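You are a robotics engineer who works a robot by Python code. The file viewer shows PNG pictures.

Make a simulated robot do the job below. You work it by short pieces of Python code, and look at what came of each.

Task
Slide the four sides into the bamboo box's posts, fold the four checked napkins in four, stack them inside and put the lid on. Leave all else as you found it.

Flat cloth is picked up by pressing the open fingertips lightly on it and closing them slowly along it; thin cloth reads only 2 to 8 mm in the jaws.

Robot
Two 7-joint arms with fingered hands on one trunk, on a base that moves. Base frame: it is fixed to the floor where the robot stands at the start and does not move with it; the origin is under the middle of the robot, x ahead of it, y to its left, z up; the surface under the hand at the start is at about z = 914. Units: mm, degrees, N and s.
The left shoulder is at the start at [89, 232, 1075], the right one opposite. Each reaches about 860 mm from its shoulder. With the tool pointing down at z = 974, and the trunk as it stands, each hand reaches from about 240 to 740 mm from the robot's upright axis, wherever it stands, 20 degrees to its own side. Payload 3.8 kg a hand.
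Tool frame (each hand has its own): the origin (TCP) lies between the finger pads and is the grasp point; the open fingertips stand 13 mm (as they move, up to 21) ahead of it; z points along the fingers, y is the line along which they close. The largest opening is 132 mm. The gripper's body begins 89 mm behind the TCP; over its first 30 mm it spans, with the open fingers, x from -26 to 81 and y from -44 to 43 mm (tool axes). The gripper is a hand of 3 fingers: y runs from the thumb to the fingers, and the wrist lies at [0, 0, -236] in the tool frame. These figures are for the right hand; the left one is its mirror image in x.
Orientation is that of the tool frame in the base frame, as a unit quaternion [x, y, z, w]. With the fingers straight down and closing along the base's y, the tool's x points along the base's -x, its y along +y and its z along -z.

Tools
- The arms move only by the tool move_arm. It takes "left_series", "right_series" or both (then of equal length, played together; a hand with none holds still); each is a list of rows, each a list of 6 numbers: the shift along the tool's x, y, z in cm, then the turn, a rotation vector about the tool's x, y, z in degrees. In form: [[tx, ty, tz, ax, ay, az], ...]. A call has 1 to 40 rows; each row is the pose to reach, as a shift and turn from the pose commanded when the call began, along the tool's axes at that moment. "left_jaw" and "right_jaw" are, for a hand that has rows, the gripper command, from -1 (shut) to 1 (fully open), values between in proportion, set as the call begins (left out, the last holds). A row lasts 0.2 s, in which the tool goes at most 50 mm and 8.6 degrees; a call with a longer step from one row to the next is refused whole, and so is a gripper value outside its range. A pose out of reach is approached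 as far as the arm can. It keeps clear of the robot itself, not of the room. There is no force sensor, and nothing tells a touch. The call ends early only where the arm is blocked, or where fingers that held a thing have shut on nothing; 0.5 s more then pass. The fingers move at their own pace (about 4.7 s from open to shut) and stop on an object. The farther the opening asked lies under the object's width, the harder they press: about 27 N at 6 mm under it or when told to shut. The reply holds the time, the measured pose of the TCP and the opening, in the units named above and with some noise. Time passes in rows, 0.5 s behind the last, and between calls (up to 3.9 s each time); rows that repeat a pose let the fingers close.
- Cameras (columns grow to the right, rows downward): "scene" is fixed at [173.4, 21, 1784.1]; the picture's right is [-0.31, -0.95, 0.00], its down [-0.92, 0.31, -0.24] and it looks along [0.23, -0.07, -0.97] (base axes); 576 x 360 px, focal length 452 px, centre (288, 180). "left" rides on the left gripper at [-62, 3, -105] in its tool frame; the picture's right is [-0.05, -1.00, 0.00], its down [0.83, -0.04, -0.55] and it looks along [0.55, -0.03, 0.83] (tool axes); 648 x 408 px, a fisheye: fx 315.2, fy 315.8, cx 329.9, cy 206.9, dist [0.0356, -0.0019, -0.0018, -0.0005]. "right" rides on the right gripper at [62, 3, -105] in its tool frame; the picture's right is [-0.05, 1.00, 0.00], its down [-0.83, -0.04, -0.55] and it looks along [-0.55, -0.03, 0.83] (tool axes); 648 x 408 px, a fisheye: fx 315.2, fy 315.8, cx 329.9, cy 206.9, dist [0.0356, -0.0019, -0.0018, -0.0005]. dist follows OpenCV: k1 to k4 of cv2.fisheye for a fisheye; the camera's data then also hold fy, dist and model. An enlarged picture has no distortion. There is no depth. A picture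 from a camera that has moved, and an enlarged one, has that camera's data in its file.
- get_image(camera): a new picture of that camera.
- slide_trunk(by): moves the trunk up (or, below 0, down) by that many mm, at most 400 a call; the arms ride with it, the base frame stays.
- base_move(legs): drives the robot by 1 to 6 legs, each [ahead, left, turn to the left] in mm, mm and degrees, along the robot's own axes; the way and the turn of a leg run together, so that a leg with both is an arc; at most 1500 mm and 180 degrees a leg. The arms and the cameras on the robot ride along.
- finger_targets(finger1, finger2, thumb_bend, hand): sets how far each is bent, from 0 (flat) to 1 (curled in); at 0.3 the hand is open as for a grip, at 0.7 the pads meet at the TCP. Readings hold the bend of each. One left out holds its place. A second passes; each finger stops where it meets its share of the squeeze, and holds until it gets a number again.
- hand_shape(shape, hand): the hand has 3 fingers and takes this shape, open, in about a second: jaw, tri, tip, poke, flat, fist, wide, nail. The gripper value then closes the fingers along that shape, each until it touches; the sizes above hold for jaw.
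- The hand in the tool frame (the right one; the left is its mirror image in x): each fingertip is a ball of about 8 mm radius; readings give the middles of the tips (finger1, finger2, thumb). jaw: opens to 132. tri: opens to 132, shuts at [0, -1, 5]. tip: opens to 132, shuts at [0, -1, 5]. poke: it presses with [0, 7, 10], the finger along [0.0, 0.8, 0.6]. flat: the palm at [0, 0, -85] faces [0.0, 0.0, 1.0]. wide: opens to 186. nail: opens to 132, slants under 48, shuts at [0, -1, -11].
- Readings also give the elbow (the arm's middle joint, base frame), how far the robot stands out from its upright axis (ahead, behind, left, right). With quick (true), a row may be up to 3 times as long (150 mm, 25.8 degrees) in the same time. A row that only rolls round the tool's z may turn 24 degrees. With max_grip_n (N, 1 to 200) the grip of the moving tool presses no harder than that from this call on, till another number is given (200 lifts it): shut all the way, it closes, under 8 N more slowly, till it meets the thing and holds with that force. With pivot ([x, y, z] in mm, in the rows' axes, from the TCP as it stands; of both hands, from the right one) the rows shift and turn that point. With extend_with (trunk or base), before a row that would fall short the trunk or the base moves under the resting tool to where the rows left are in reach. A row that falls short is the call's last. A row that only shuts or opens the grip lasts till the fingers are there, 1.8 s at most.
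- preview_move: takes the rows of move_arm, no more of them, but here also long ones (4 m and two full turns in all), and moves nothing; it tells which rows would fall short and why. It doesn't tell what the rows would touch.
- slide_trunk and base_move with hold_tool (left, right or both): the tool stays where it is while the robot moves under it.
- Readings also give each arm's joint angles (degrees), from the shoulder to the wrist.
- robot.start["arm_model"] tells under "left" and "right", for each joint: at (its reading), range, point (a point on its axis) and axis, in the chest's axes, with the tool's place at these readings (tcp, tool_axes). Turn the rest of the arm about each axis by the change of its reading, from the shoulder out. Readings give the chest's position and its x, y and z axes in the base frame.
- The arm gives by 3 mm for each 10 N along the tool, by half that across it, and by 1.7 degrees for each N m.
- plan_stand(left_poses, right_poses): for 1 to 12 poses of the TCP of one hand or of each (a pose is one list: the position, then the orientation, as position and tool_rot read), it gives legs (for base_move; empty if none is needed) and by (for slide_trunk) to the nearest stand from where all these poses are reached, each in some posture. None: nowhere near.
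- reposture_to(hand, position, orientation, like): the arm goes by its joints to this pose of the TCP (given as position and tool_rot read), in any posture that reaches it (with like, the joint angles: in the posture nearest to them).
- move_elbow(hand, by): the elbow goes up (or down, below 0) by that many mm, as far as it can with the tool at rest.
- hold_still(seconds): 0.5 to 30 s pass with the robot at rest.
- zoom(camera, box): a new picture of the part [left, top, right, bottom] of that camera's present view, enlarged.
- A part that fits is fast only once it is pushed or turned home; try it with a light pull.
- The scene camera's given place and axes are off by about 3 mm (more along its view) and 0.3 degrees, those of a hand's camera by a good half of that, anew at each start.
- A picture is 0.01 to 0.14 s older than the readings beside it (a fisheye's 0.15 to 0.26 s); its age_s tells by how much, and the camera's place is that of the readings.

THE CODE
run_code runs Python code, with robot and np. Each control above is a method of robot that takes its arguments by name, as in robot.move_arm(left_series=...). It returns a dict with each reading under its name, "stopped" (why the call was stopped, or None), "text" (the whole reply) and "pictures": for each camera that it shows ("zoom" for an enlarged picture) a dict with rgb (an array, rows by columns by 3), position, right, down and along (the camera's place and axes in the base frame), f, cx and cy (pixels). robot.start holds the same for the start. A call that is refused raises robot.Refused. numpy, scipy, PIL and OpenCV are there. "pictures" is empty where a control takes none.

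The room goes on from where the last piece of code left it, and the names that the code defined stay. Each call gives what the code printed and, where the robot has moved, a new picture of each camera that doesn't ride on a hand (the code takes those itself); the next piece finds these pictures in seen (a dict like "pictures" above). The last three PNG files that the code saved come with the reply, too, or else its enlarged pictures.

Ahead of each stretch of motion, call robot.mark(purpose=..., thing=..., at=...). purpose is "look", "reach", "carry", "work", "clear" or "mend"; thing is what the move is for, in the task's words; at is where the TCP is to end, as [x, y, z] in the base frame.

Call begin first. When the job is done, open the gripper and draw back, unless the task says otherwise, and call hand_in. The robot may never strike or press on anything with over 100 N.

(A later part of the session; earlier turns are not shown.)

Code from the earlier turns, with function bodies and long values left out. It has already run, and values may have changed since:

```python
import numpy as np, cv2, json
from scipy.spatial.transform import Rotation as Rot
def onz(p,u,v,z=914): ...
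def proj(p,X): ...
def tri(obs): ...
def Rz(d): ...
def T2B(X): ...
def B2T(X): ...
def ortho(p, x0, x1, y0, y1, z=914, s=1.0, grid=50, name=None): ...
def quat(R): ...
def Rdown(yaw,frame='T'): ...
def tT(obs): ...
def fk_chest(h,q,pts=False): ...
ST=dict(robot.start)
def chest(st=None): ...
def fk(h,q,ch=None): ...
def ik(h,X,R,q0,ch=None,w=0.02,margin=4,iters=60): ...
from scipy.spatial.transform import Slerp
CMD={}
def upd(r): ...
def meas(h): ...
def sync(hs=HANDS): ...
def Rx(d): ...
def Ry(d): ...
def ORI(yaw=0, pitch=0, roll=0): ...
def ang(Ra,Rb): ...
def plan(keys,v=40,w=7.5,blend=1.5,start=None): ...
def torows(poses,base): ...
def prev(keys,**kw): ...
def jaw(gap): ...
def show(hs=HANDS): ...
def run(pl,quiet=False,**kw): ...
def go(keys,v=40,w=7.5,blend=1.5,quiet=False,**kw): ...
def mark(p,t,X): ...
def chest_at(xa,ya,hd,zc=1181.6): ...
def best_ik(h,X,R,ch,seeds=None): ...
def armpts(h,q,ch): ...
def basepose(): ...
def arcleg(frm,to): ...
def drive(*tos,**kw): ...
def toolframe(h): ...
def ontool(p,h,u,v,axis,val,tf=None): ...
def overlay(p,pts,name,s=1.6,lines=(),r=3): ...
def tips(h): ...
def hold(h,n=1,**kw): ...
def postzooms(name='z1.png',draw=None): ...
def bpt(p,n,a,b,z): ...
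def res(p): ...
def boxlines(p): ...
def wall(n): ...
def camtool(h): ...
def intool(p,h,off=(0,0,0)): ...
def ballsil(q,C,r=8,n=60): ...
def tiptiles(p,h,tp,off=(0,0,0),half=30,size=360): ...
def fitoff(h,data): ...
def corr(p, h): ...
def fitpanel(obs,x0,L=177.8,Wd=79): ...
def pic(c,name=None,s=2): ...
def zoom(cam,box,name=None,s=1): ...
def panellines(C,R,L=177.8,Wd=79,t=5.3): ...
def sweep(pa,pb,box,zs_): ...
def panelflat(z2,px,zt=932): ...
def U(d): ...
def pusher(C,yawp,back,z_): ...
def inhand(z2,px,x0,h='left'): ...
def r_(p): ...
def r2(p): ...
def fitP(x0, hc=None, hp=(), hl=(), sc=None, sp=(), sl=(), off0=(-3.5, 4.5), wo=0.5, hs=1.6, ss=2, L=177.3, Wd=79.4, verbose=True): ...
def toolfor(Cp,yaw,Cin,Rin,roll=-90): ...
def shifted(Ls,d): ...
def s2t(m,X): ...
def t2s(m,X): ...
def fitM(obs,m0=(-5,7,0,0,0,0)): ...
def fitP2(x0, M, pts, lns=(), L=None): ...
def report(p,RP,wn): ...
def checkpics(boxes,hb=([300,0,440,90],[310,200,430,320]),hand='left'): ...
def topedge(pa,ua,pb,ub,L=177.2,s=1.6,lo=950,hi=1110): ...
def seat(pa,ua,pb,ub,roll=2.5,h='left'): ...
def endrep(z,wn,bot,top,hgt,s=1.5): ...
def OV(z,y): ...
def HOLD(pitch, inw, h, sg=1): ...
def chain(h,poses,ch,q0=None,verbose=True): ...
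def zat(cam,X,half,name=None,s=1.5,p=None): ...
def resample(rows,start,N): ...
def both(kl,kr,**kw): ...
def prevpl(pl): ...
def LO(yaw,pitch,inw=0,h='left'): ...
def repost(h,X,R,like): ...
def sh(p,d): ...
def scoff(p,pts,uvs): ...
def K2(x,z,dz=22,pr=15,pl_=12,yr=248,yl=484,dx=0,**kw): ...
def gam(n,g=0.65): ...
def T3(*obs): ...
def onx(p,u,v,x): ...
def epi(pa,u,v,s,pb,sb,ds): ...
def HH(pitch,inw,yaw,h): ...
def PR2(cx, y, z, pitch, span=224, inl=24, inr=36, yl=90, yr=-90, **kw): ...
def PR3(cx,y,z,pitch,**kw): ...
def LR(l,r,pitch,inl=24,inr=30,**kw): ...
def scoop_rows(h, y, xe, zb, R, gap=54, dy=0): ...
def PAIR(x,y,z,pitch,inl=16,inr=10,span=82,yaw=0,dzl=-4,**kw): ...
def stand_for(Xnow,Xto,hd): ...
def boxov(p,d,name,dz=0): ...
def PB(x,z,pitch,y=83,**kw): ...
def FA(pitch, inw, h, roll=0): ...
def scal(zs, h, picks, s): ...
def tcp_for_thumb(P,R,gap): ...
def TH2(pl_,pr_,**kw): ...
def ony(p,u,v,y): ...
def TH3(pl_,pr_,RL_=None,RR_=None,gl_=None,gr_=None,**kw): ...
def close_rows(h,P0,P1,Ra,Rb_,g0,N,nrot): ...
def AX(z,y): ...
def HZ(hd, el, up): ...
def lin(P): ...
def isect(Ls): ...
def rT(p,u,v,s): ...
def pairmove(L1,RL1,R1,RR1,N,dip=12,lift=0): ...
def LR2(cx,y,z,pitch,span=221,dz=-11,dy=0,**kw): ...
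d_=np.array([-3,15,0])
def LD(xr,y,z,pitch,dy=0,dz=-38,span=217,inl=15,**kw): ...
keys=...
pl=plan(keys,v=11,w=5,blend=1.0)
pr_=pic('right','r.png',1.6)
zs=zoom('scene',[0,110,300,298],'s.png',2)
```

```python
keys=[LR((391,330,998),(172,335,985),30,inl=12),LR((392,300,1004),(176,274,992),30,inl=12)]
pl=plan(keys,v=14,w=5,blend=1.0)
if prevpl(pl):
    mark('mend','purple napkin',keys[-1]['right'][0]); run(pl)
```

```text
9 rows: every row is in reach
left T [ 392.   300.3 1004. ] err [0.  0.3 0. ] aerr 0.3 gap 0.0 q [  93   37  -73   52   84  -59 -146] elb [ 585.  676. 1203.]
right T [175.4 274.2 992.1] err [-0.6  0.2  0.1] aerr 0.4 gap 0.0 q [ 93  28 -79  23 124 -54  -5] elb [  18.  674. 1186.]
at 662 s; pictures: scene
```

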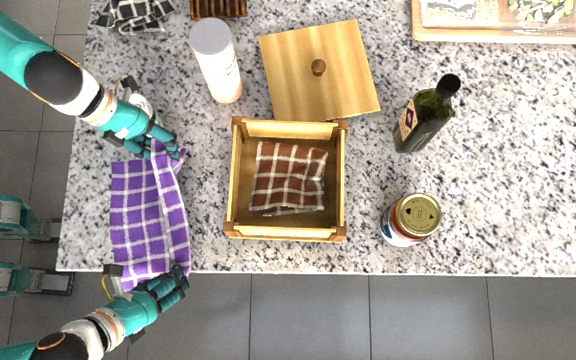

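```python
pl_=pic('left','l.png',1.6); pr_=pic('right','r.png',1.6); gam('l.png',0.7); gam('r.png',0.7); zs=zoom('scene',[0,110,300,298],'s.png',2)
```

```text
at 664 s; pictures: l.png, r.png, s.png
```

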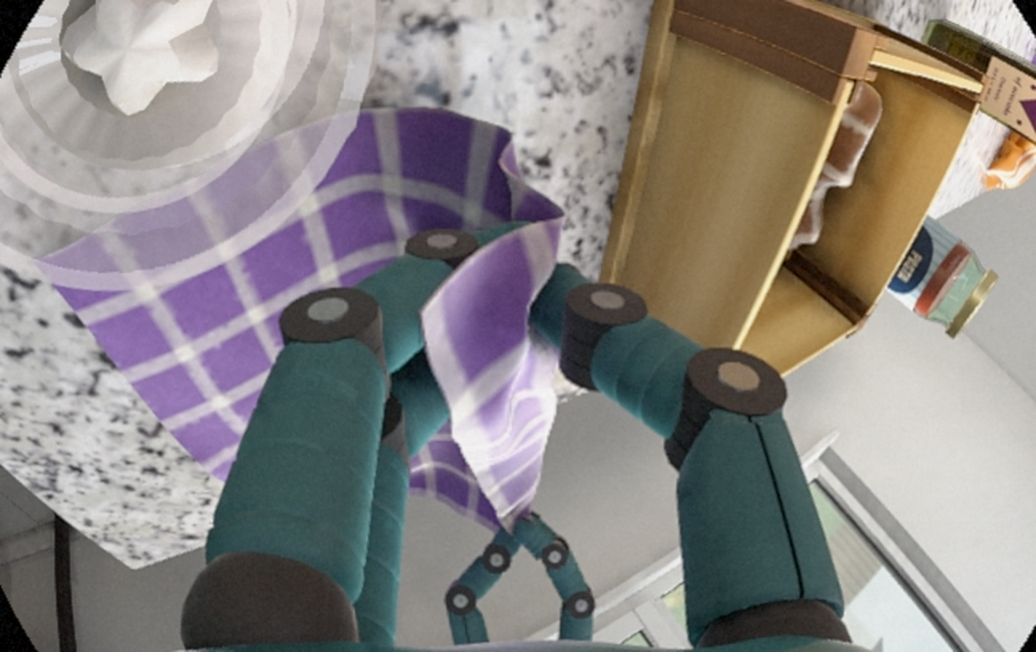

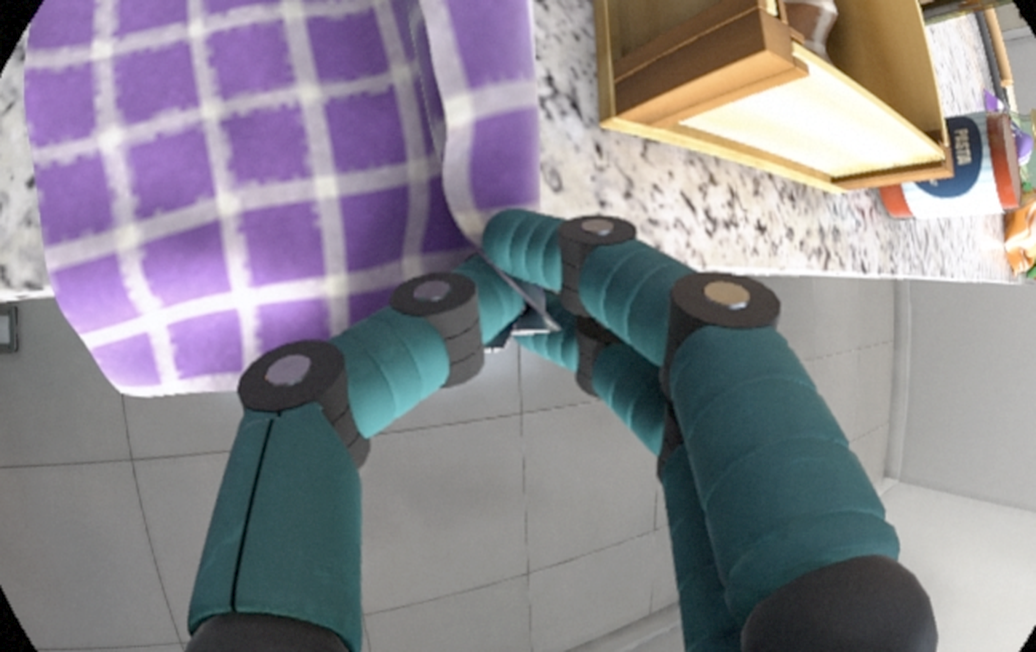

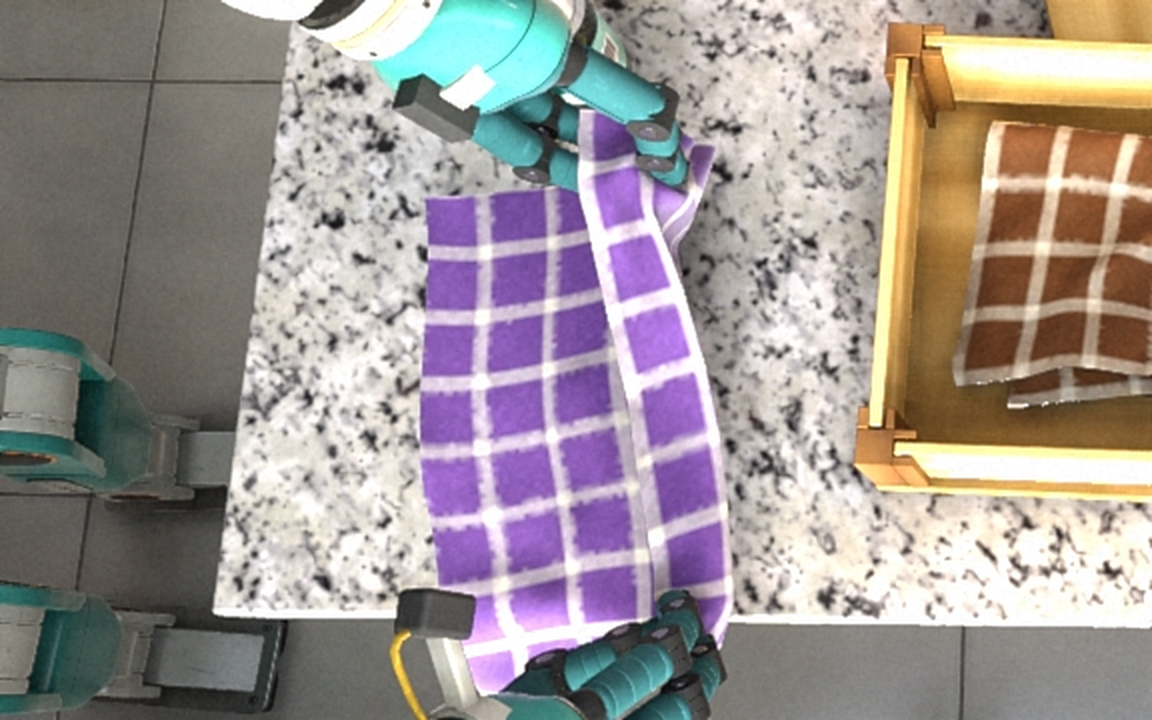

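```python
for z in (1020,1028,1036):
    print(z,[B2T(onz(pl_,u/1.6,v/1.6,z)).round() for u,v in [(140,48),(375,30),(110,288),(290,205)]])
print(B2T(pl_['position']))
for X in [(392,343,988),(392,372,970),(392,392,955),(392,400,943)]:
    R=Rz(-90)@HH(30,12,90,'left'); print((np.array(X)+R@np.array([-62,3,-105])).round())
```

```text
1020 [array([ 468.,  363., 1020.]), array([ 464.,  336., 1020.]), array([ 440.,  378., 1020.]), array([ 443.,  350., 1020.])]
1028 [array([ 469.,  362., 1028.]), array([ 465.,  338., 1028.]), array([ 444.,  375., 1028.]), array([ 447.,  350., 1028.])]
1036 [array([ 470.,  360., 1036.]), array([ 467.,  340., 1036.]), array([ 449.,  371., 1036.]), array([ 451.,  350., 1036.])]
[ 476.4  351.1 1082.7]
[ 474.  391. 1064.]
[ 474.  420. 1046.]
[ 474.  440. 1031.]
[ 474.  448. 1019.]
at 664 s; pictures: none, as the robot has not moved
```

```python
Ls=[(392,315,1001),(392,342,989),(392,370,972),(392,388,958)]
Rs=[(175,304,982),(174,343,969),(173,382,956),(172,405,948)]
ks=[LR(l,r,30,inl=12) for l,r in zip(Ls,Rs)]
pl=dict(left=[k['left'] for k in ks],right=[k['right'] for k in ks])
mark('work','purple napkin',Rs[-1]); run(pl)
```

```text
left T [391.6 388.4 957.8] err [-0.4  0.4 -0.2] aerr 0.2 gap 0.0 q [  88   51  -78   85   73  -55 -123] elb [ 660.  703. 1198.]
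right T [171.1 405.  948.2] err [-0.9  0.   0.2] aerr 0.4 gap 0.0 q [  97   56 -101   86  108  -25   34] elb [-121.  721. 1241.]
at 666 s; pictures: scene
```

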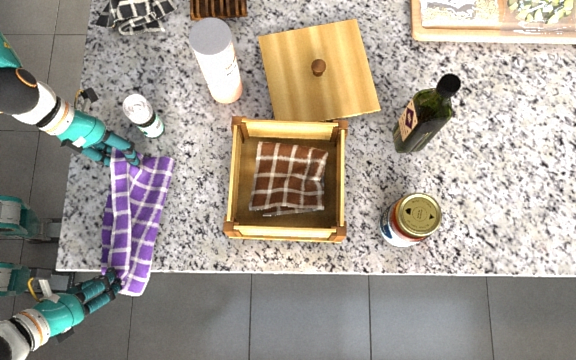

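```python
pl_=pic('left','l.png',1.6); pr_=pic('right','r.png',1.6); gam('l.png',0.7); gam('r.png',0.7); zs=zoom('scene',[0,110,300,298],'s.png',2)
```

```text
at 666 s; pictures: l.png, r.png, s.png
```

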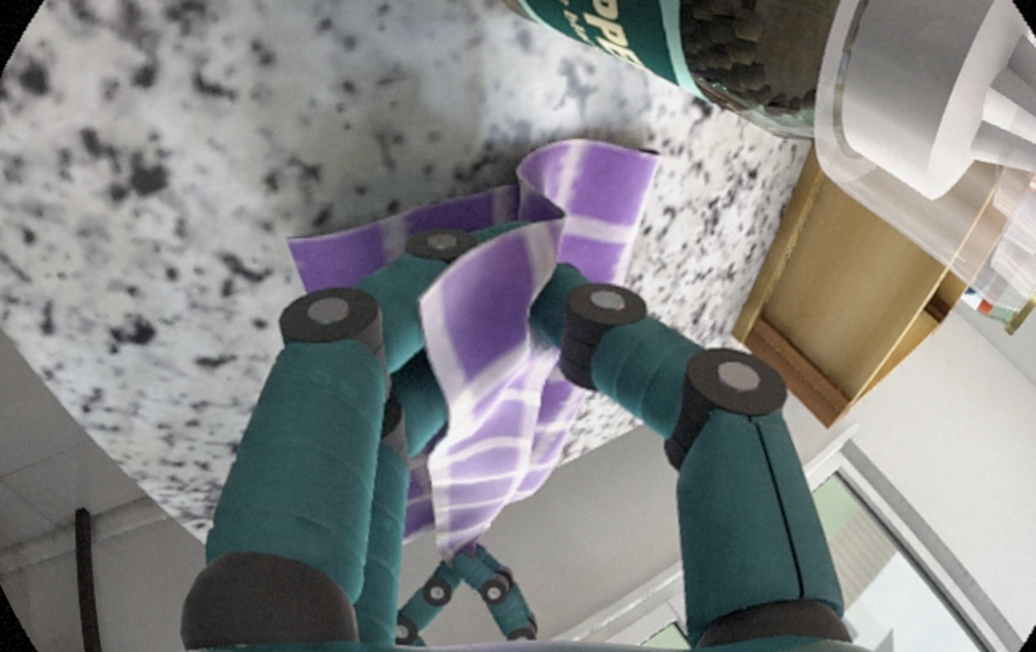

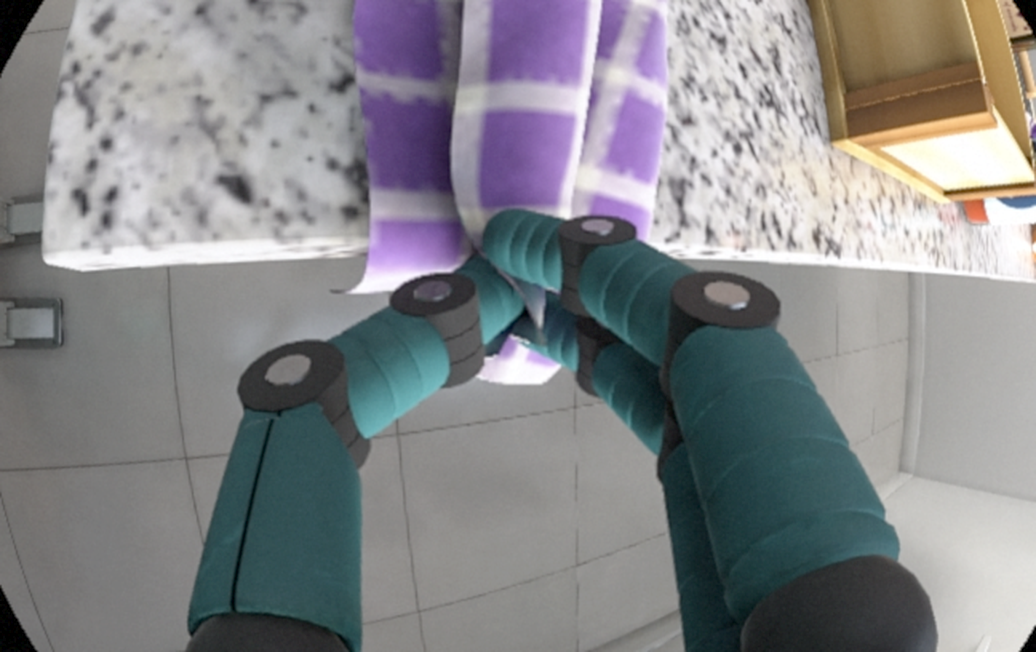

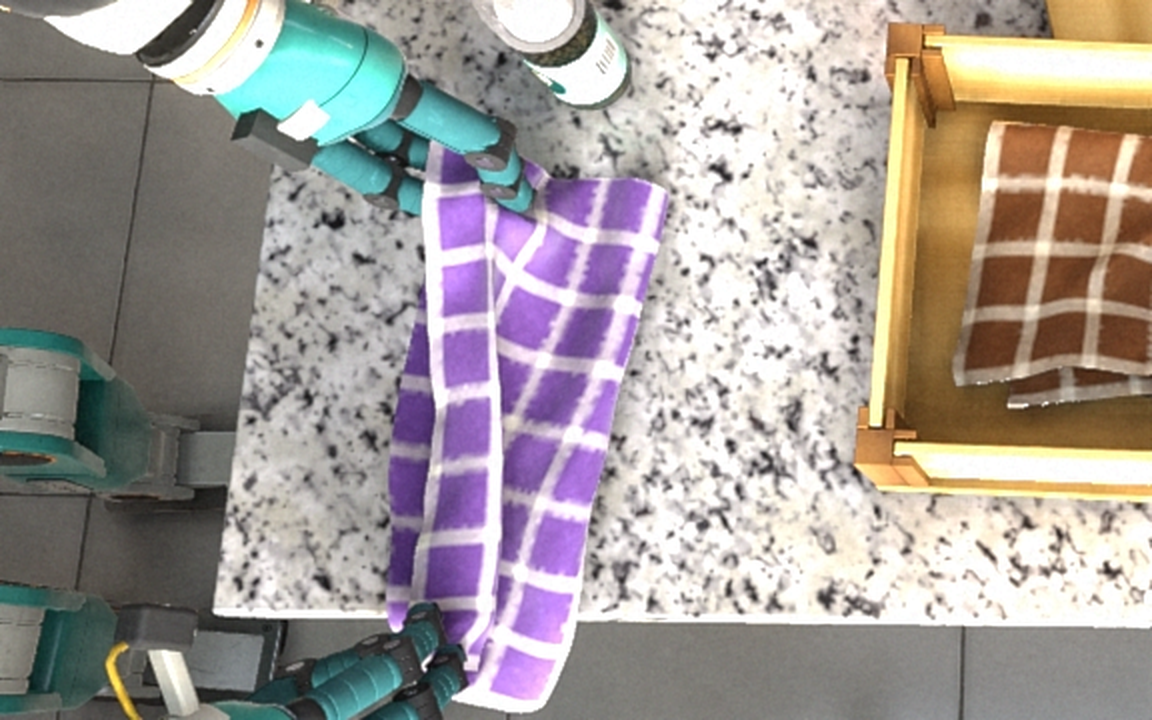

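```python
keys=[LR((390,402,948),(176,462,946),30,inl=12)]
pl=plan(keys,v=11,w=5,blend=1.0)
if prevpl(pl):
    mark('mend','purple napkin',keys[-1]['right'][0]); run(pl)
```

```text
7 rows: every row is in reach
left T [389.5 402.1 948.2] err [-0.5  0.1  0.2] aerr 0.2 gap 0.0 q [  87   52  -79   89   70  -55 -119] elb [ 666.  706. 1194.]
right T [174.7 461.7 946.3] err [-1.3 -0.3  0.3] aerr 0.1 gap 0.0 q [ 105   60 -112  101   91  -17   56] elb [-133.  736. 1277.]
at 668 s; pictures: scene
```

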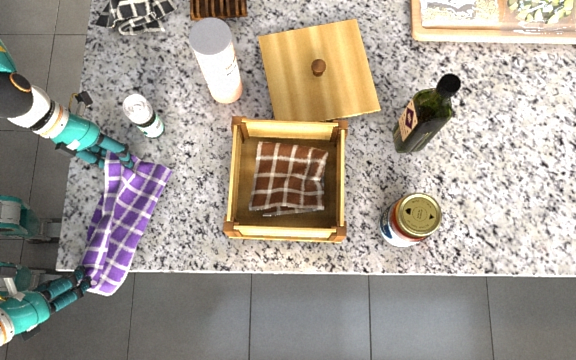

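```python
pl_=pic('left','l.png',1.6); pr_=pic('right','r.png',1.6); gam('l.png',0.7); gam('r.png',0.7); zs=zoom('scene',[0,120,300,308],'s.png',2)
```

```text
at 669 s; pictures: l.png, r.png, s.png
```

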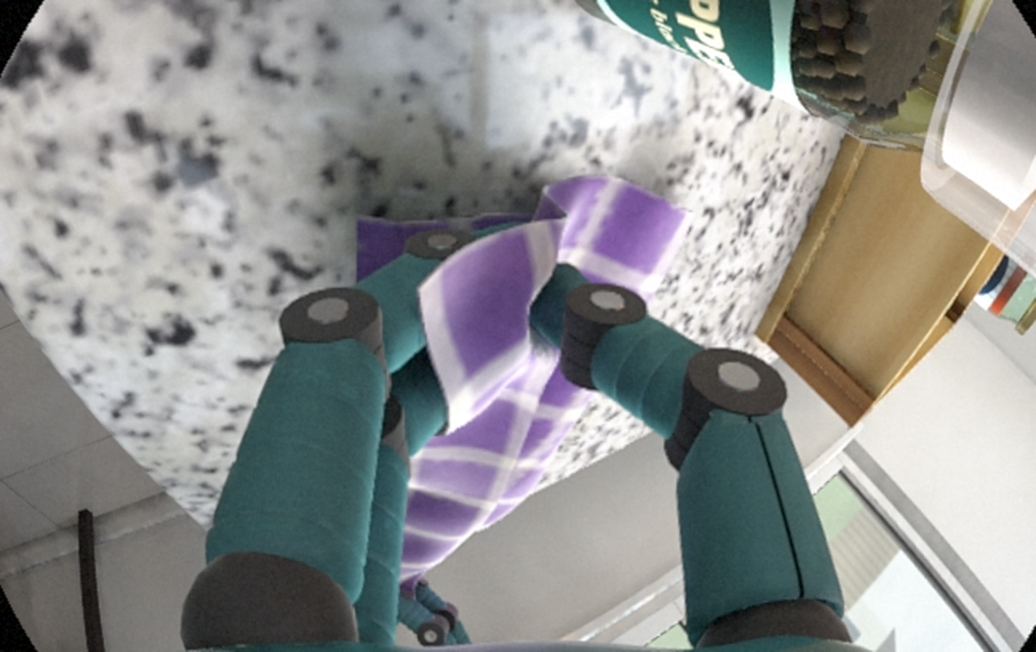

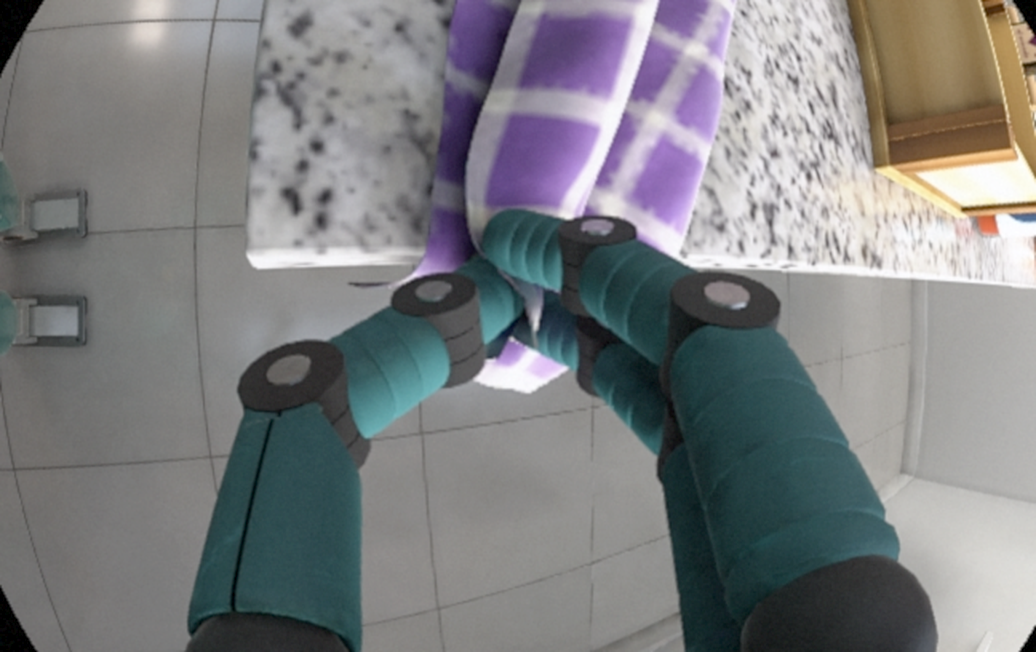

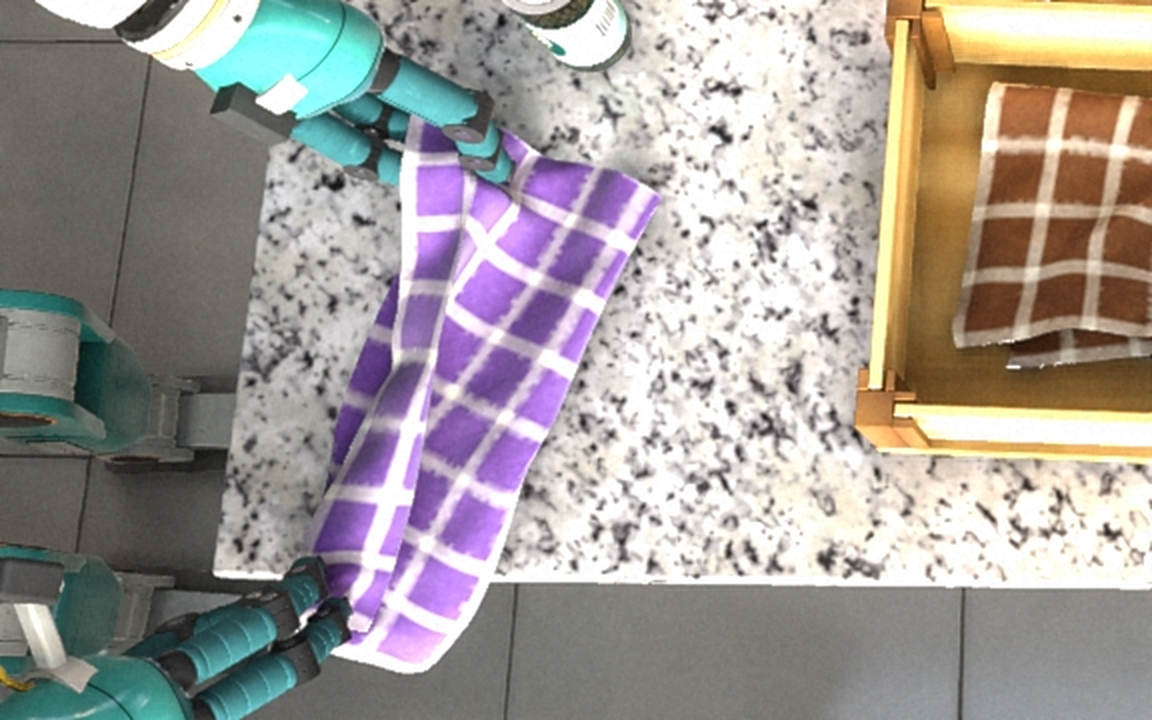

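```python
zr=zoom('right',[270,150,390,270],'r.png',1.5); gam('r.png',0.7); zl=zoom('left',[225,320,315,408],'l.png',1.3); za=zoom('scene',[60,250,140,300],'s.png',2)
```

```text
at 669 s; pictures: r.png, l.png, s.png
```

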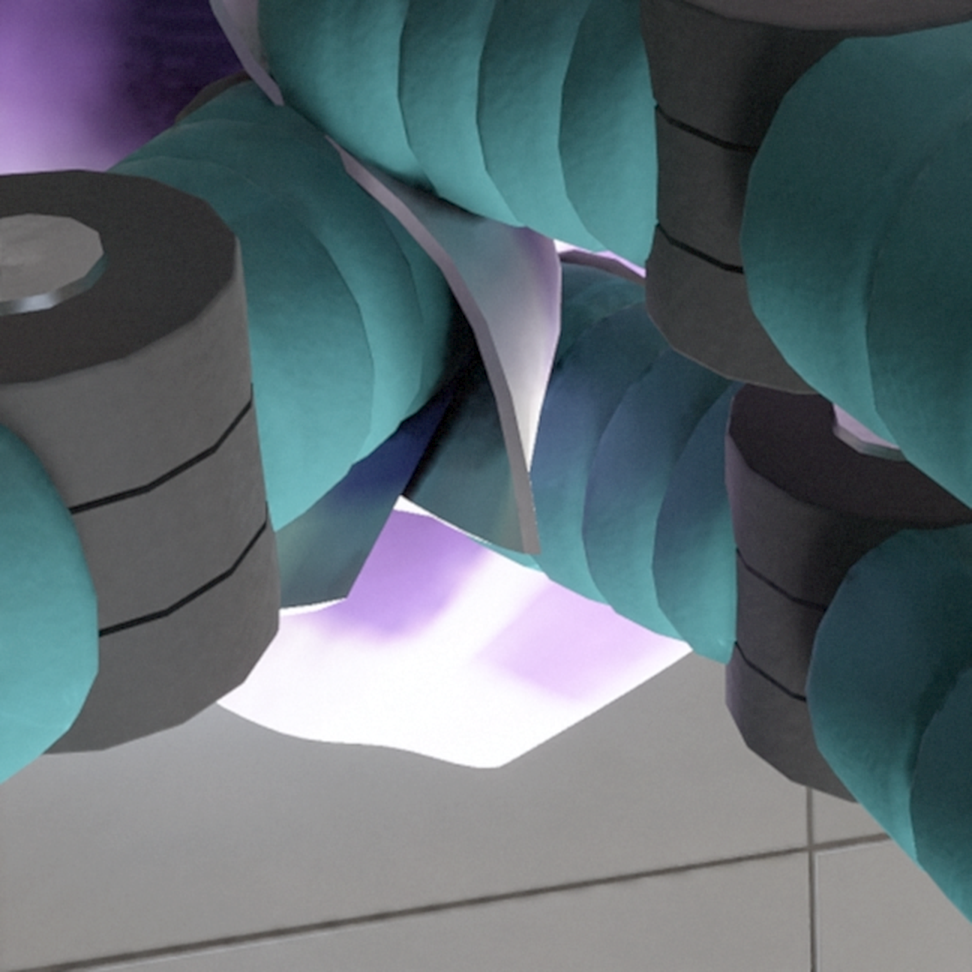

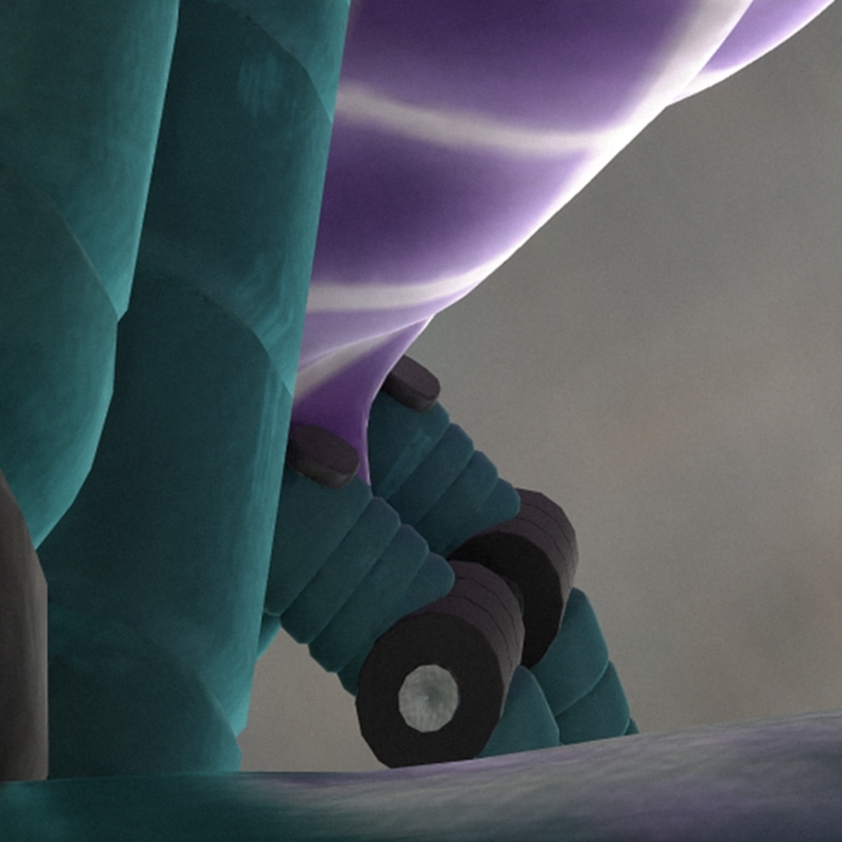

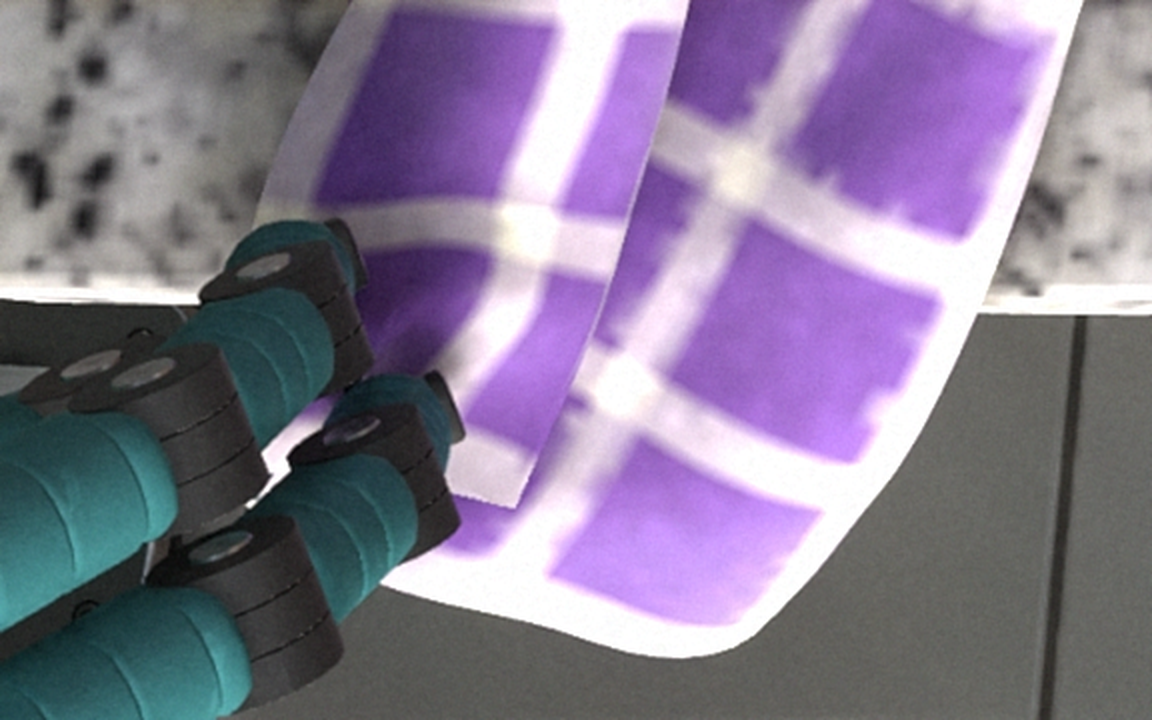

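```python
X,R=CMD['right']
mark('mend','purple napkin',X)
run(dict(right=[(X,R)]*3),right_jaw=jaw(20))
```

```text
right T [175.  461.8 946.1] err [-1.  -0.2  0.1] aerr 0.2 gap 22.0 q [ 105   60 -112  101   91  -17   55] elb [-133.  736. 1277.]
at 671 s; pictures: scene
```

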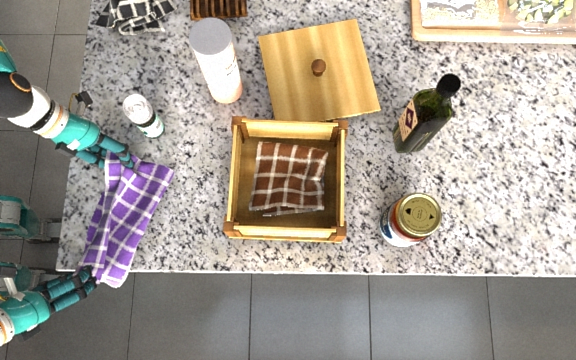

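```python
zr=zoom('right',[230,100,430,300],'r.png',1.5); gam('r.png',0.7); za=zoom('scene',[50,235,150,297],'s.png',2); print(ST['right_fingertips'])
```

```text
[[12.0, 17.8, 5.0], [-11.6, 18.3, 4.9], [0.2, -19.9, 3.5]]
at 671 s; pictures: r.png, s.png
```

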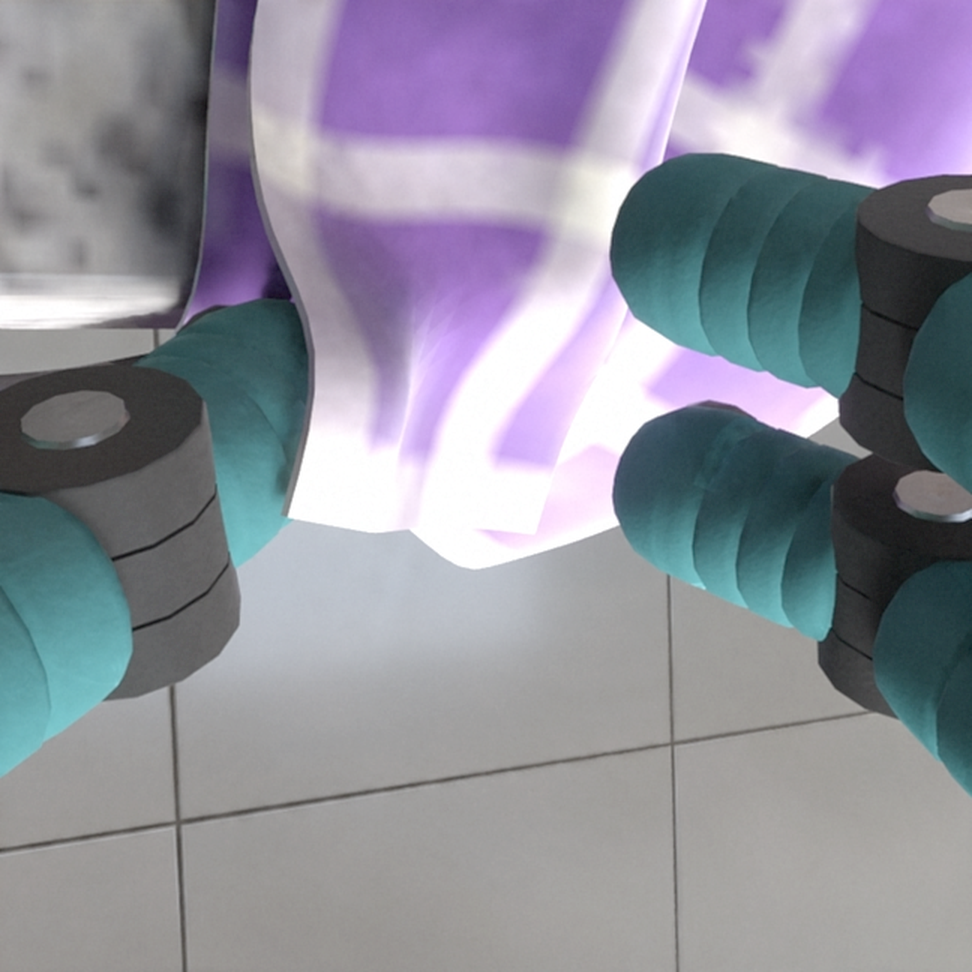

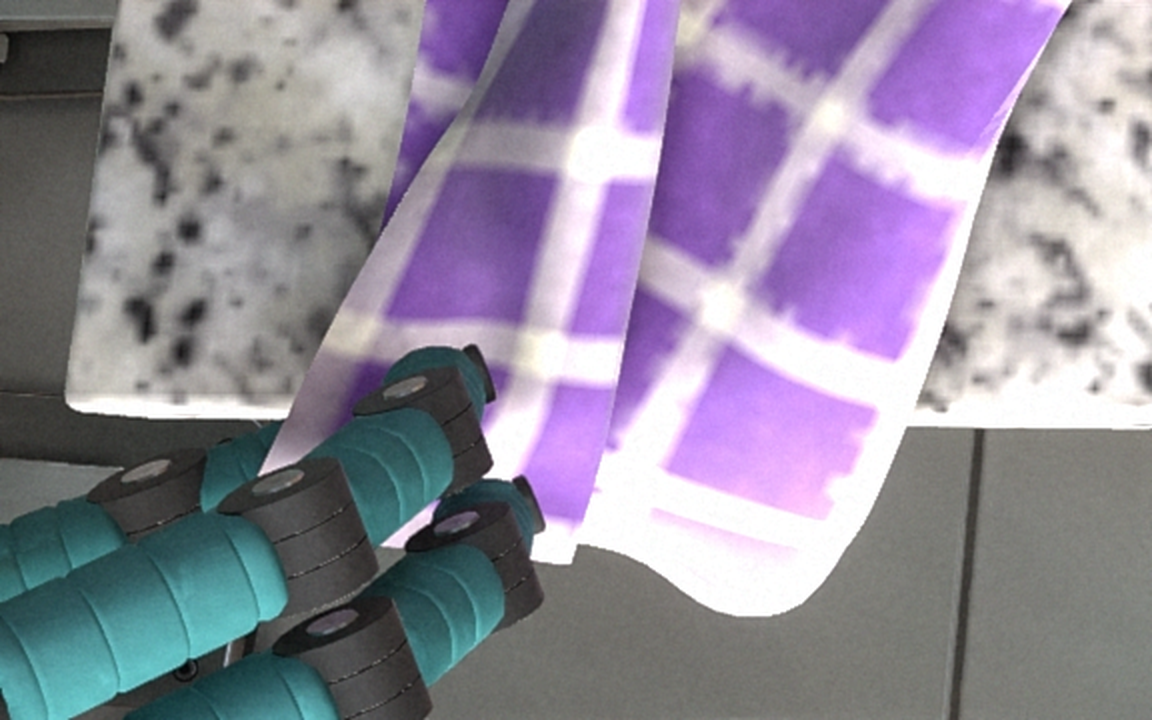

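```python
za_=sh(za,(-1,13,3))
print([ (proj(za_,T2B(t))*2).round() for t in tips('right')],[t.round(1) for t in tips('right')])
print('edge stripe',T3((zr,255,145,1.5),(za_,333,328,2)))
print('cross',T3((zr,585,195,1.5),(za_,543,355,2)))
print('ridge end',T3((zr,537,533,1.5),(za_,573,562,2)))
epi(zr,288,515,1.5,za_,2,[105,110,115,120,125,130,135])
print('fold end',T3((zr,475,568,1.5),(za_,580,545,2)))
```

```text
[array([453., 415.]), array([505., 551.]), array([316., 490.])] [array([187.9, 447.2, 956.4]), array([167.4, 440.9, 946.5]), array([176.8, 477.6, 933.6])]
edge stripe (array([200. , 477.1, 934.4]), array([2.4, 2.4]))
cross (array([196.7, 443.5, 933.4]), array([1.7, 1.7]))
ridge end (array([163.9, 441.5, 918.9]), array([2.3, 2.3]))
    [167. 482. 953.] [225. 548.]
    [167. 480. 948.] [250. 551.]
    [167. 479. 943.] [274. 553.]
    [167. 477. 939.] [298. 555.]
    [166. 475. 934.] [323. 558.]
    [166. 474. 929.] [346. 560.]
    [166. 472. 925.] [370. 562.]
fold end (array([163.4, 444.5, 910.9]), array([5.7, 5.7]))
at 671 s; pictures: none, as the robot has not moved
```

```python
ch=chest()
for pit,inr in [(55,30),(55,15),(60,5),(50,10)]:
    R1=Rz(-90)@HH(pit,inr,-90,'right'); P=np.array([180,463.5,935.])
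    print(pit,inr,R1.round(2)[:,1]); chain('right',[CMD['right'],(tcp_for_thumb(P,R1,22),R1)],ch)
```

```text
55 30 [ 0.  -0.6  0.8]
   right [176. 462. 946.] [ 105.   60. -113.  101.   91.  -17.   56.] 0.2
   right [178. 455. 953.] [ 77.  64. -85. 112.  17. -30.  96.] 0.3
55 15 [ 0.  -0.6  0.8]
   right [176. 462. 946.] [ 105.   60. -113.  101.   91.  -17.   56.] 0.2
   right [179. 455. 953.] [ 89.  57. -96. 116.  18. -52. 106.] 0.3
60 5 [ 0.  -0.5  0.9]
   right [176. 462. 946.] [ 105.   60. -113.  101.   91.  -17.   56.] 0.2
   right [180. 457. 954.] [  92.   50. -100.  117.   15.  -70.  112.] 0.1
50 10 [ 0.  -0.6  0.8]
   right [176. 462. 946.] [ 105.   60. -113.  101.   91.  -17.   56.] 0.2
   right [179. 454. 953.] [  98.   54. -102.  114.   29.  -54.  107.] 0.3
at 671 s; pictures: none, as the robot has not moved
```

```python
R0r=CMD['right'][1]; R1=Rz(-90)@HH(55,15,-90,'right'); sl=Slerp([0,1],Rot.from_matrix([R0r,R1]))
P0=np.array([177.5,477.8,933.5]); rows=[]
for t,P in [(0.2,(178,478,931.5)),(0.4,(178,477,929.5)),(0.6,(179,473,929)),(0.8,(179,468,930)),(1,(179,464.5,932)),(1,(179,463.5,935))]:
    R=sl(t).as_matrix(); rows.append((tcp_for_thumb(P,R,22),R))
mark('mend','purple napkin',rows[-1][0]); run(dict(right=rows))
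```

```text
right T [177.3 454.8 953.1] err [-0.7 -0.5 -0.3] aerr 0.2 gap 21.8 q [ 88  58 -95 116  18 -52 105] elb [-143.  730. 1205.]
at 672 s; pictures: scene
```

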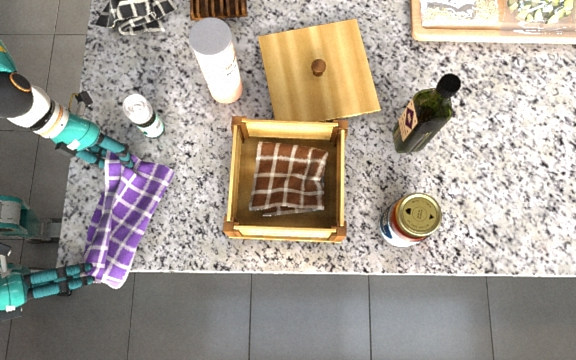

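```python
zr=zoom('right',[230,80,430,280],'r.png',1.5); gam('r.png',0.8); za=zoom('scene',[50,235,150,297],'s.png',2); print(tips('right'))
```

```text
[array([190.1, 443.1, 966.7]), array([167.3, 438. , 963.6]), array([178.4, 463.5, 934.9])]
at 672 s; pictures: r.png, s.png
```

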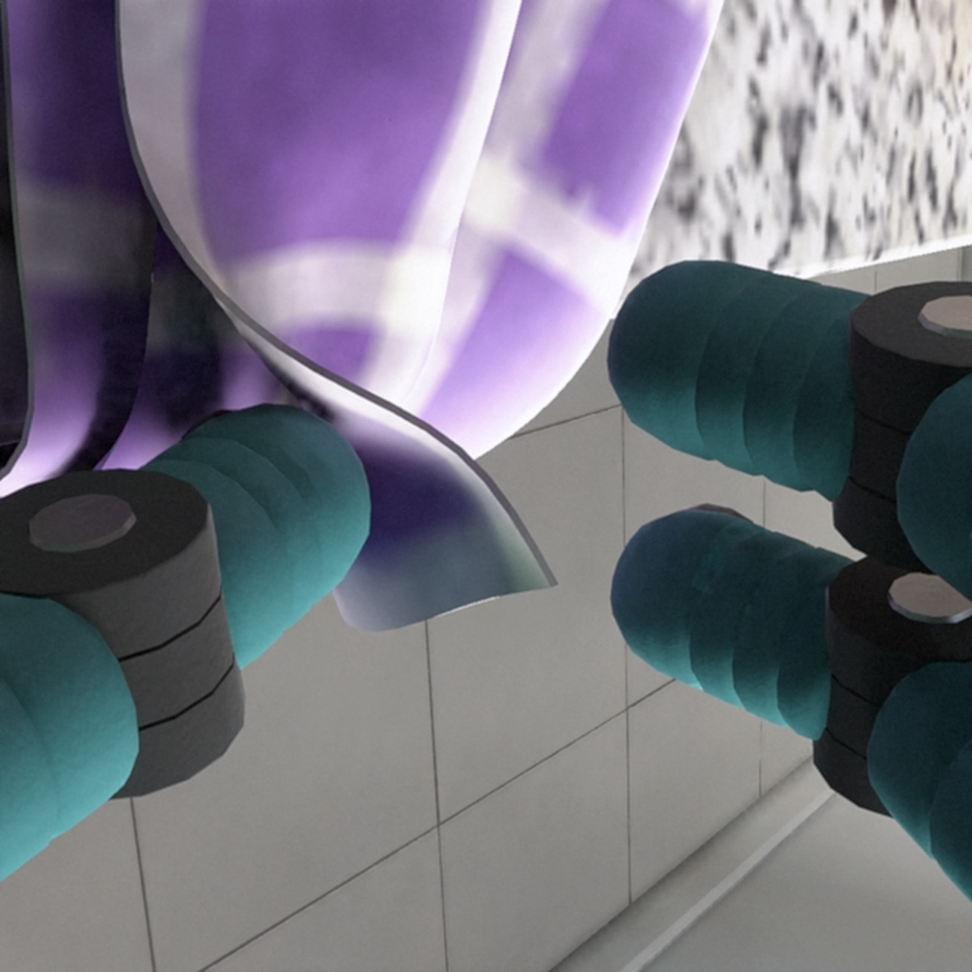

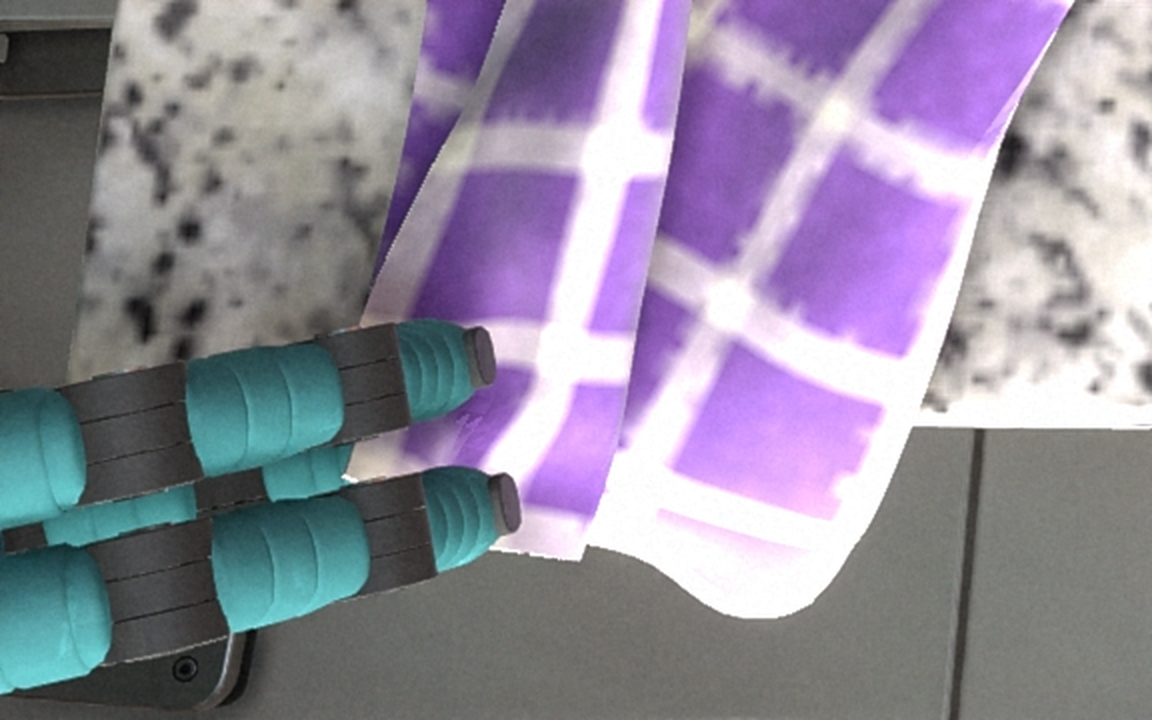

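```python
X,R=CMD['right']; X=X+R[:,2]*4+np.array([0,0,-1.])
mark('mend','purple napkin',X); run(dict(right=[(X,R)]*5),right_jaw=-1,max_grip_n=15); print(ST['right_fingertips'])
```

```text
right T [178.3 452.1 950.2] err [-0.7 -0.1 -0. ] aerr 0.1 gap 0.0 q [ 88  57 -95 115  18 -52 105] elb [-140.  729. 1203.]
[[11.7, 5.5, 5.7], [-11.4, 5.6, 5.7], [0.0, -7.5, 4.9]]
at 674 s; pictures: scene
```

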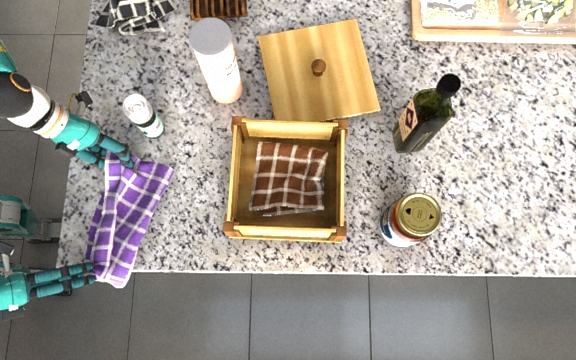

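```python
zr=zoom('right',[230,80,430,280],'r.png',1.5); gam('r.png',0.8); za=zoom('scene',[50,235,150,297],'s.png',2)
```

```text
at 675 s; pictures: r.png, s.png
```

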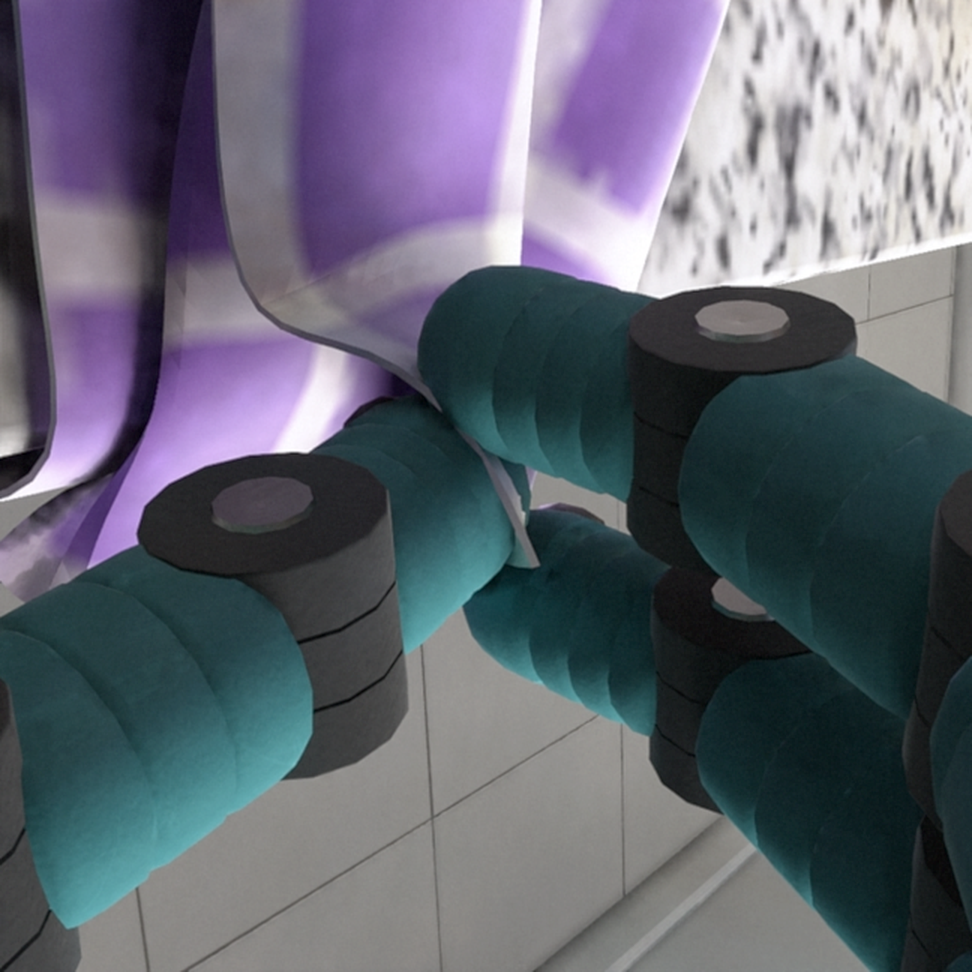

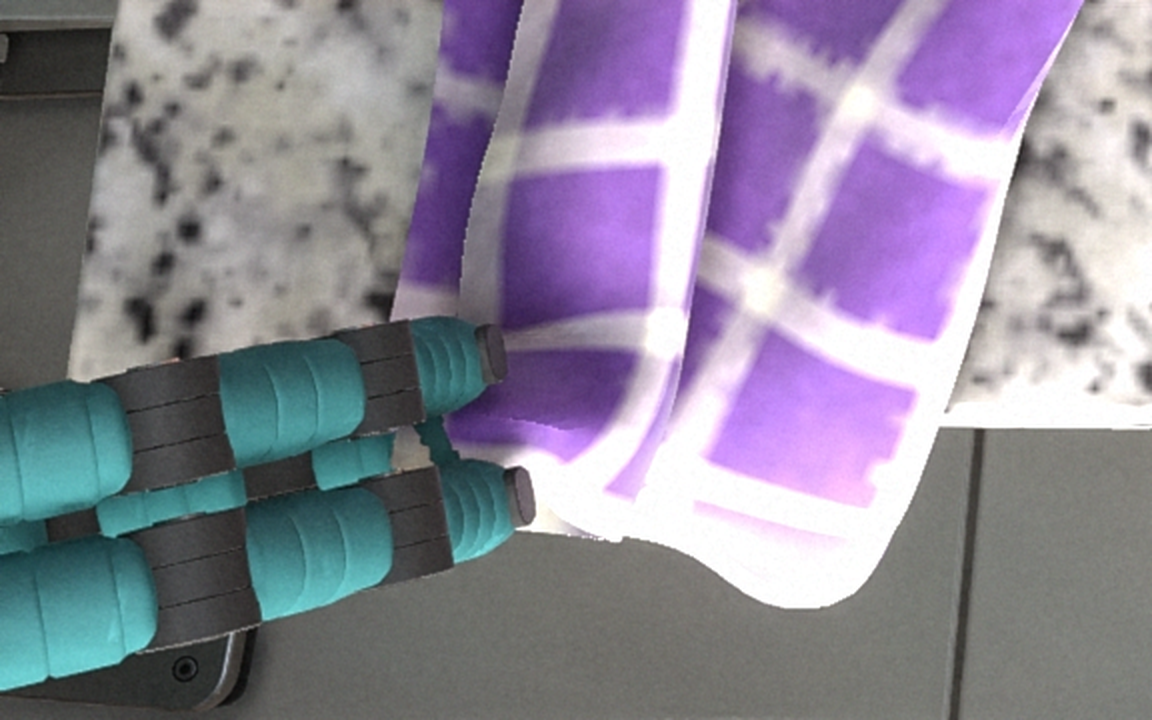

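```python
def LR4(l,r,pl_,pr_,inl=15,inr=25,**kw): return dict(left=(np.array(l,float),Rz(-90)@HH(pl_,inl,90,'left')),right=(np.array(r,float),Rz(-90)@HH(pr_,inr,-90,'right')),**kw)
keys=[LR4((391,405,990),(177,448,1010),30,45,inl=12,inr=18),LR4((394,420,1060),(178,440,1092),28,32,inl=15,inr=22),LR4((397,450,1118),(180,455,1152),26,26,inl=20,inr=25)]
pl=plan(keys,v=18,w=5,blend=1.0)
if prevpl(pl):
    mark('mend','purple napkin',keys[-1]['right'][0]); run(pl)
```

```text
13 rows: every row is in reach
left T [ 396.5  450.2 1118.3] err [-0.5  0.2  0.3] aerr 0.3 gap 0.0 q [  97   63  -68   95   93  -67 -128] elb [ 702.  738. 1269.]
right T [ 179.4  454.8 1152.1] err [-0.6 -0.2  0.1] aerr 0.3 gap 0.0 q [115  64 -90  93 111 -54  46] elb [-133.  761. 1336.]
at 678 s; pictures: scene
```

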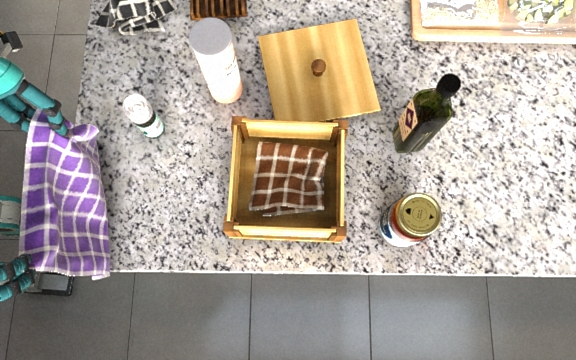

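```python
pl_=pic('left','l.png',1.6); pr_=pic('right','r.png',1.6); gam('l.png',0.7); gam('r.png',0.7); zs=zoom('scene',[0,110,300,298],'s.png',2)
```

```text
at 681 s; pictures: l.png, r.png, s.png
```

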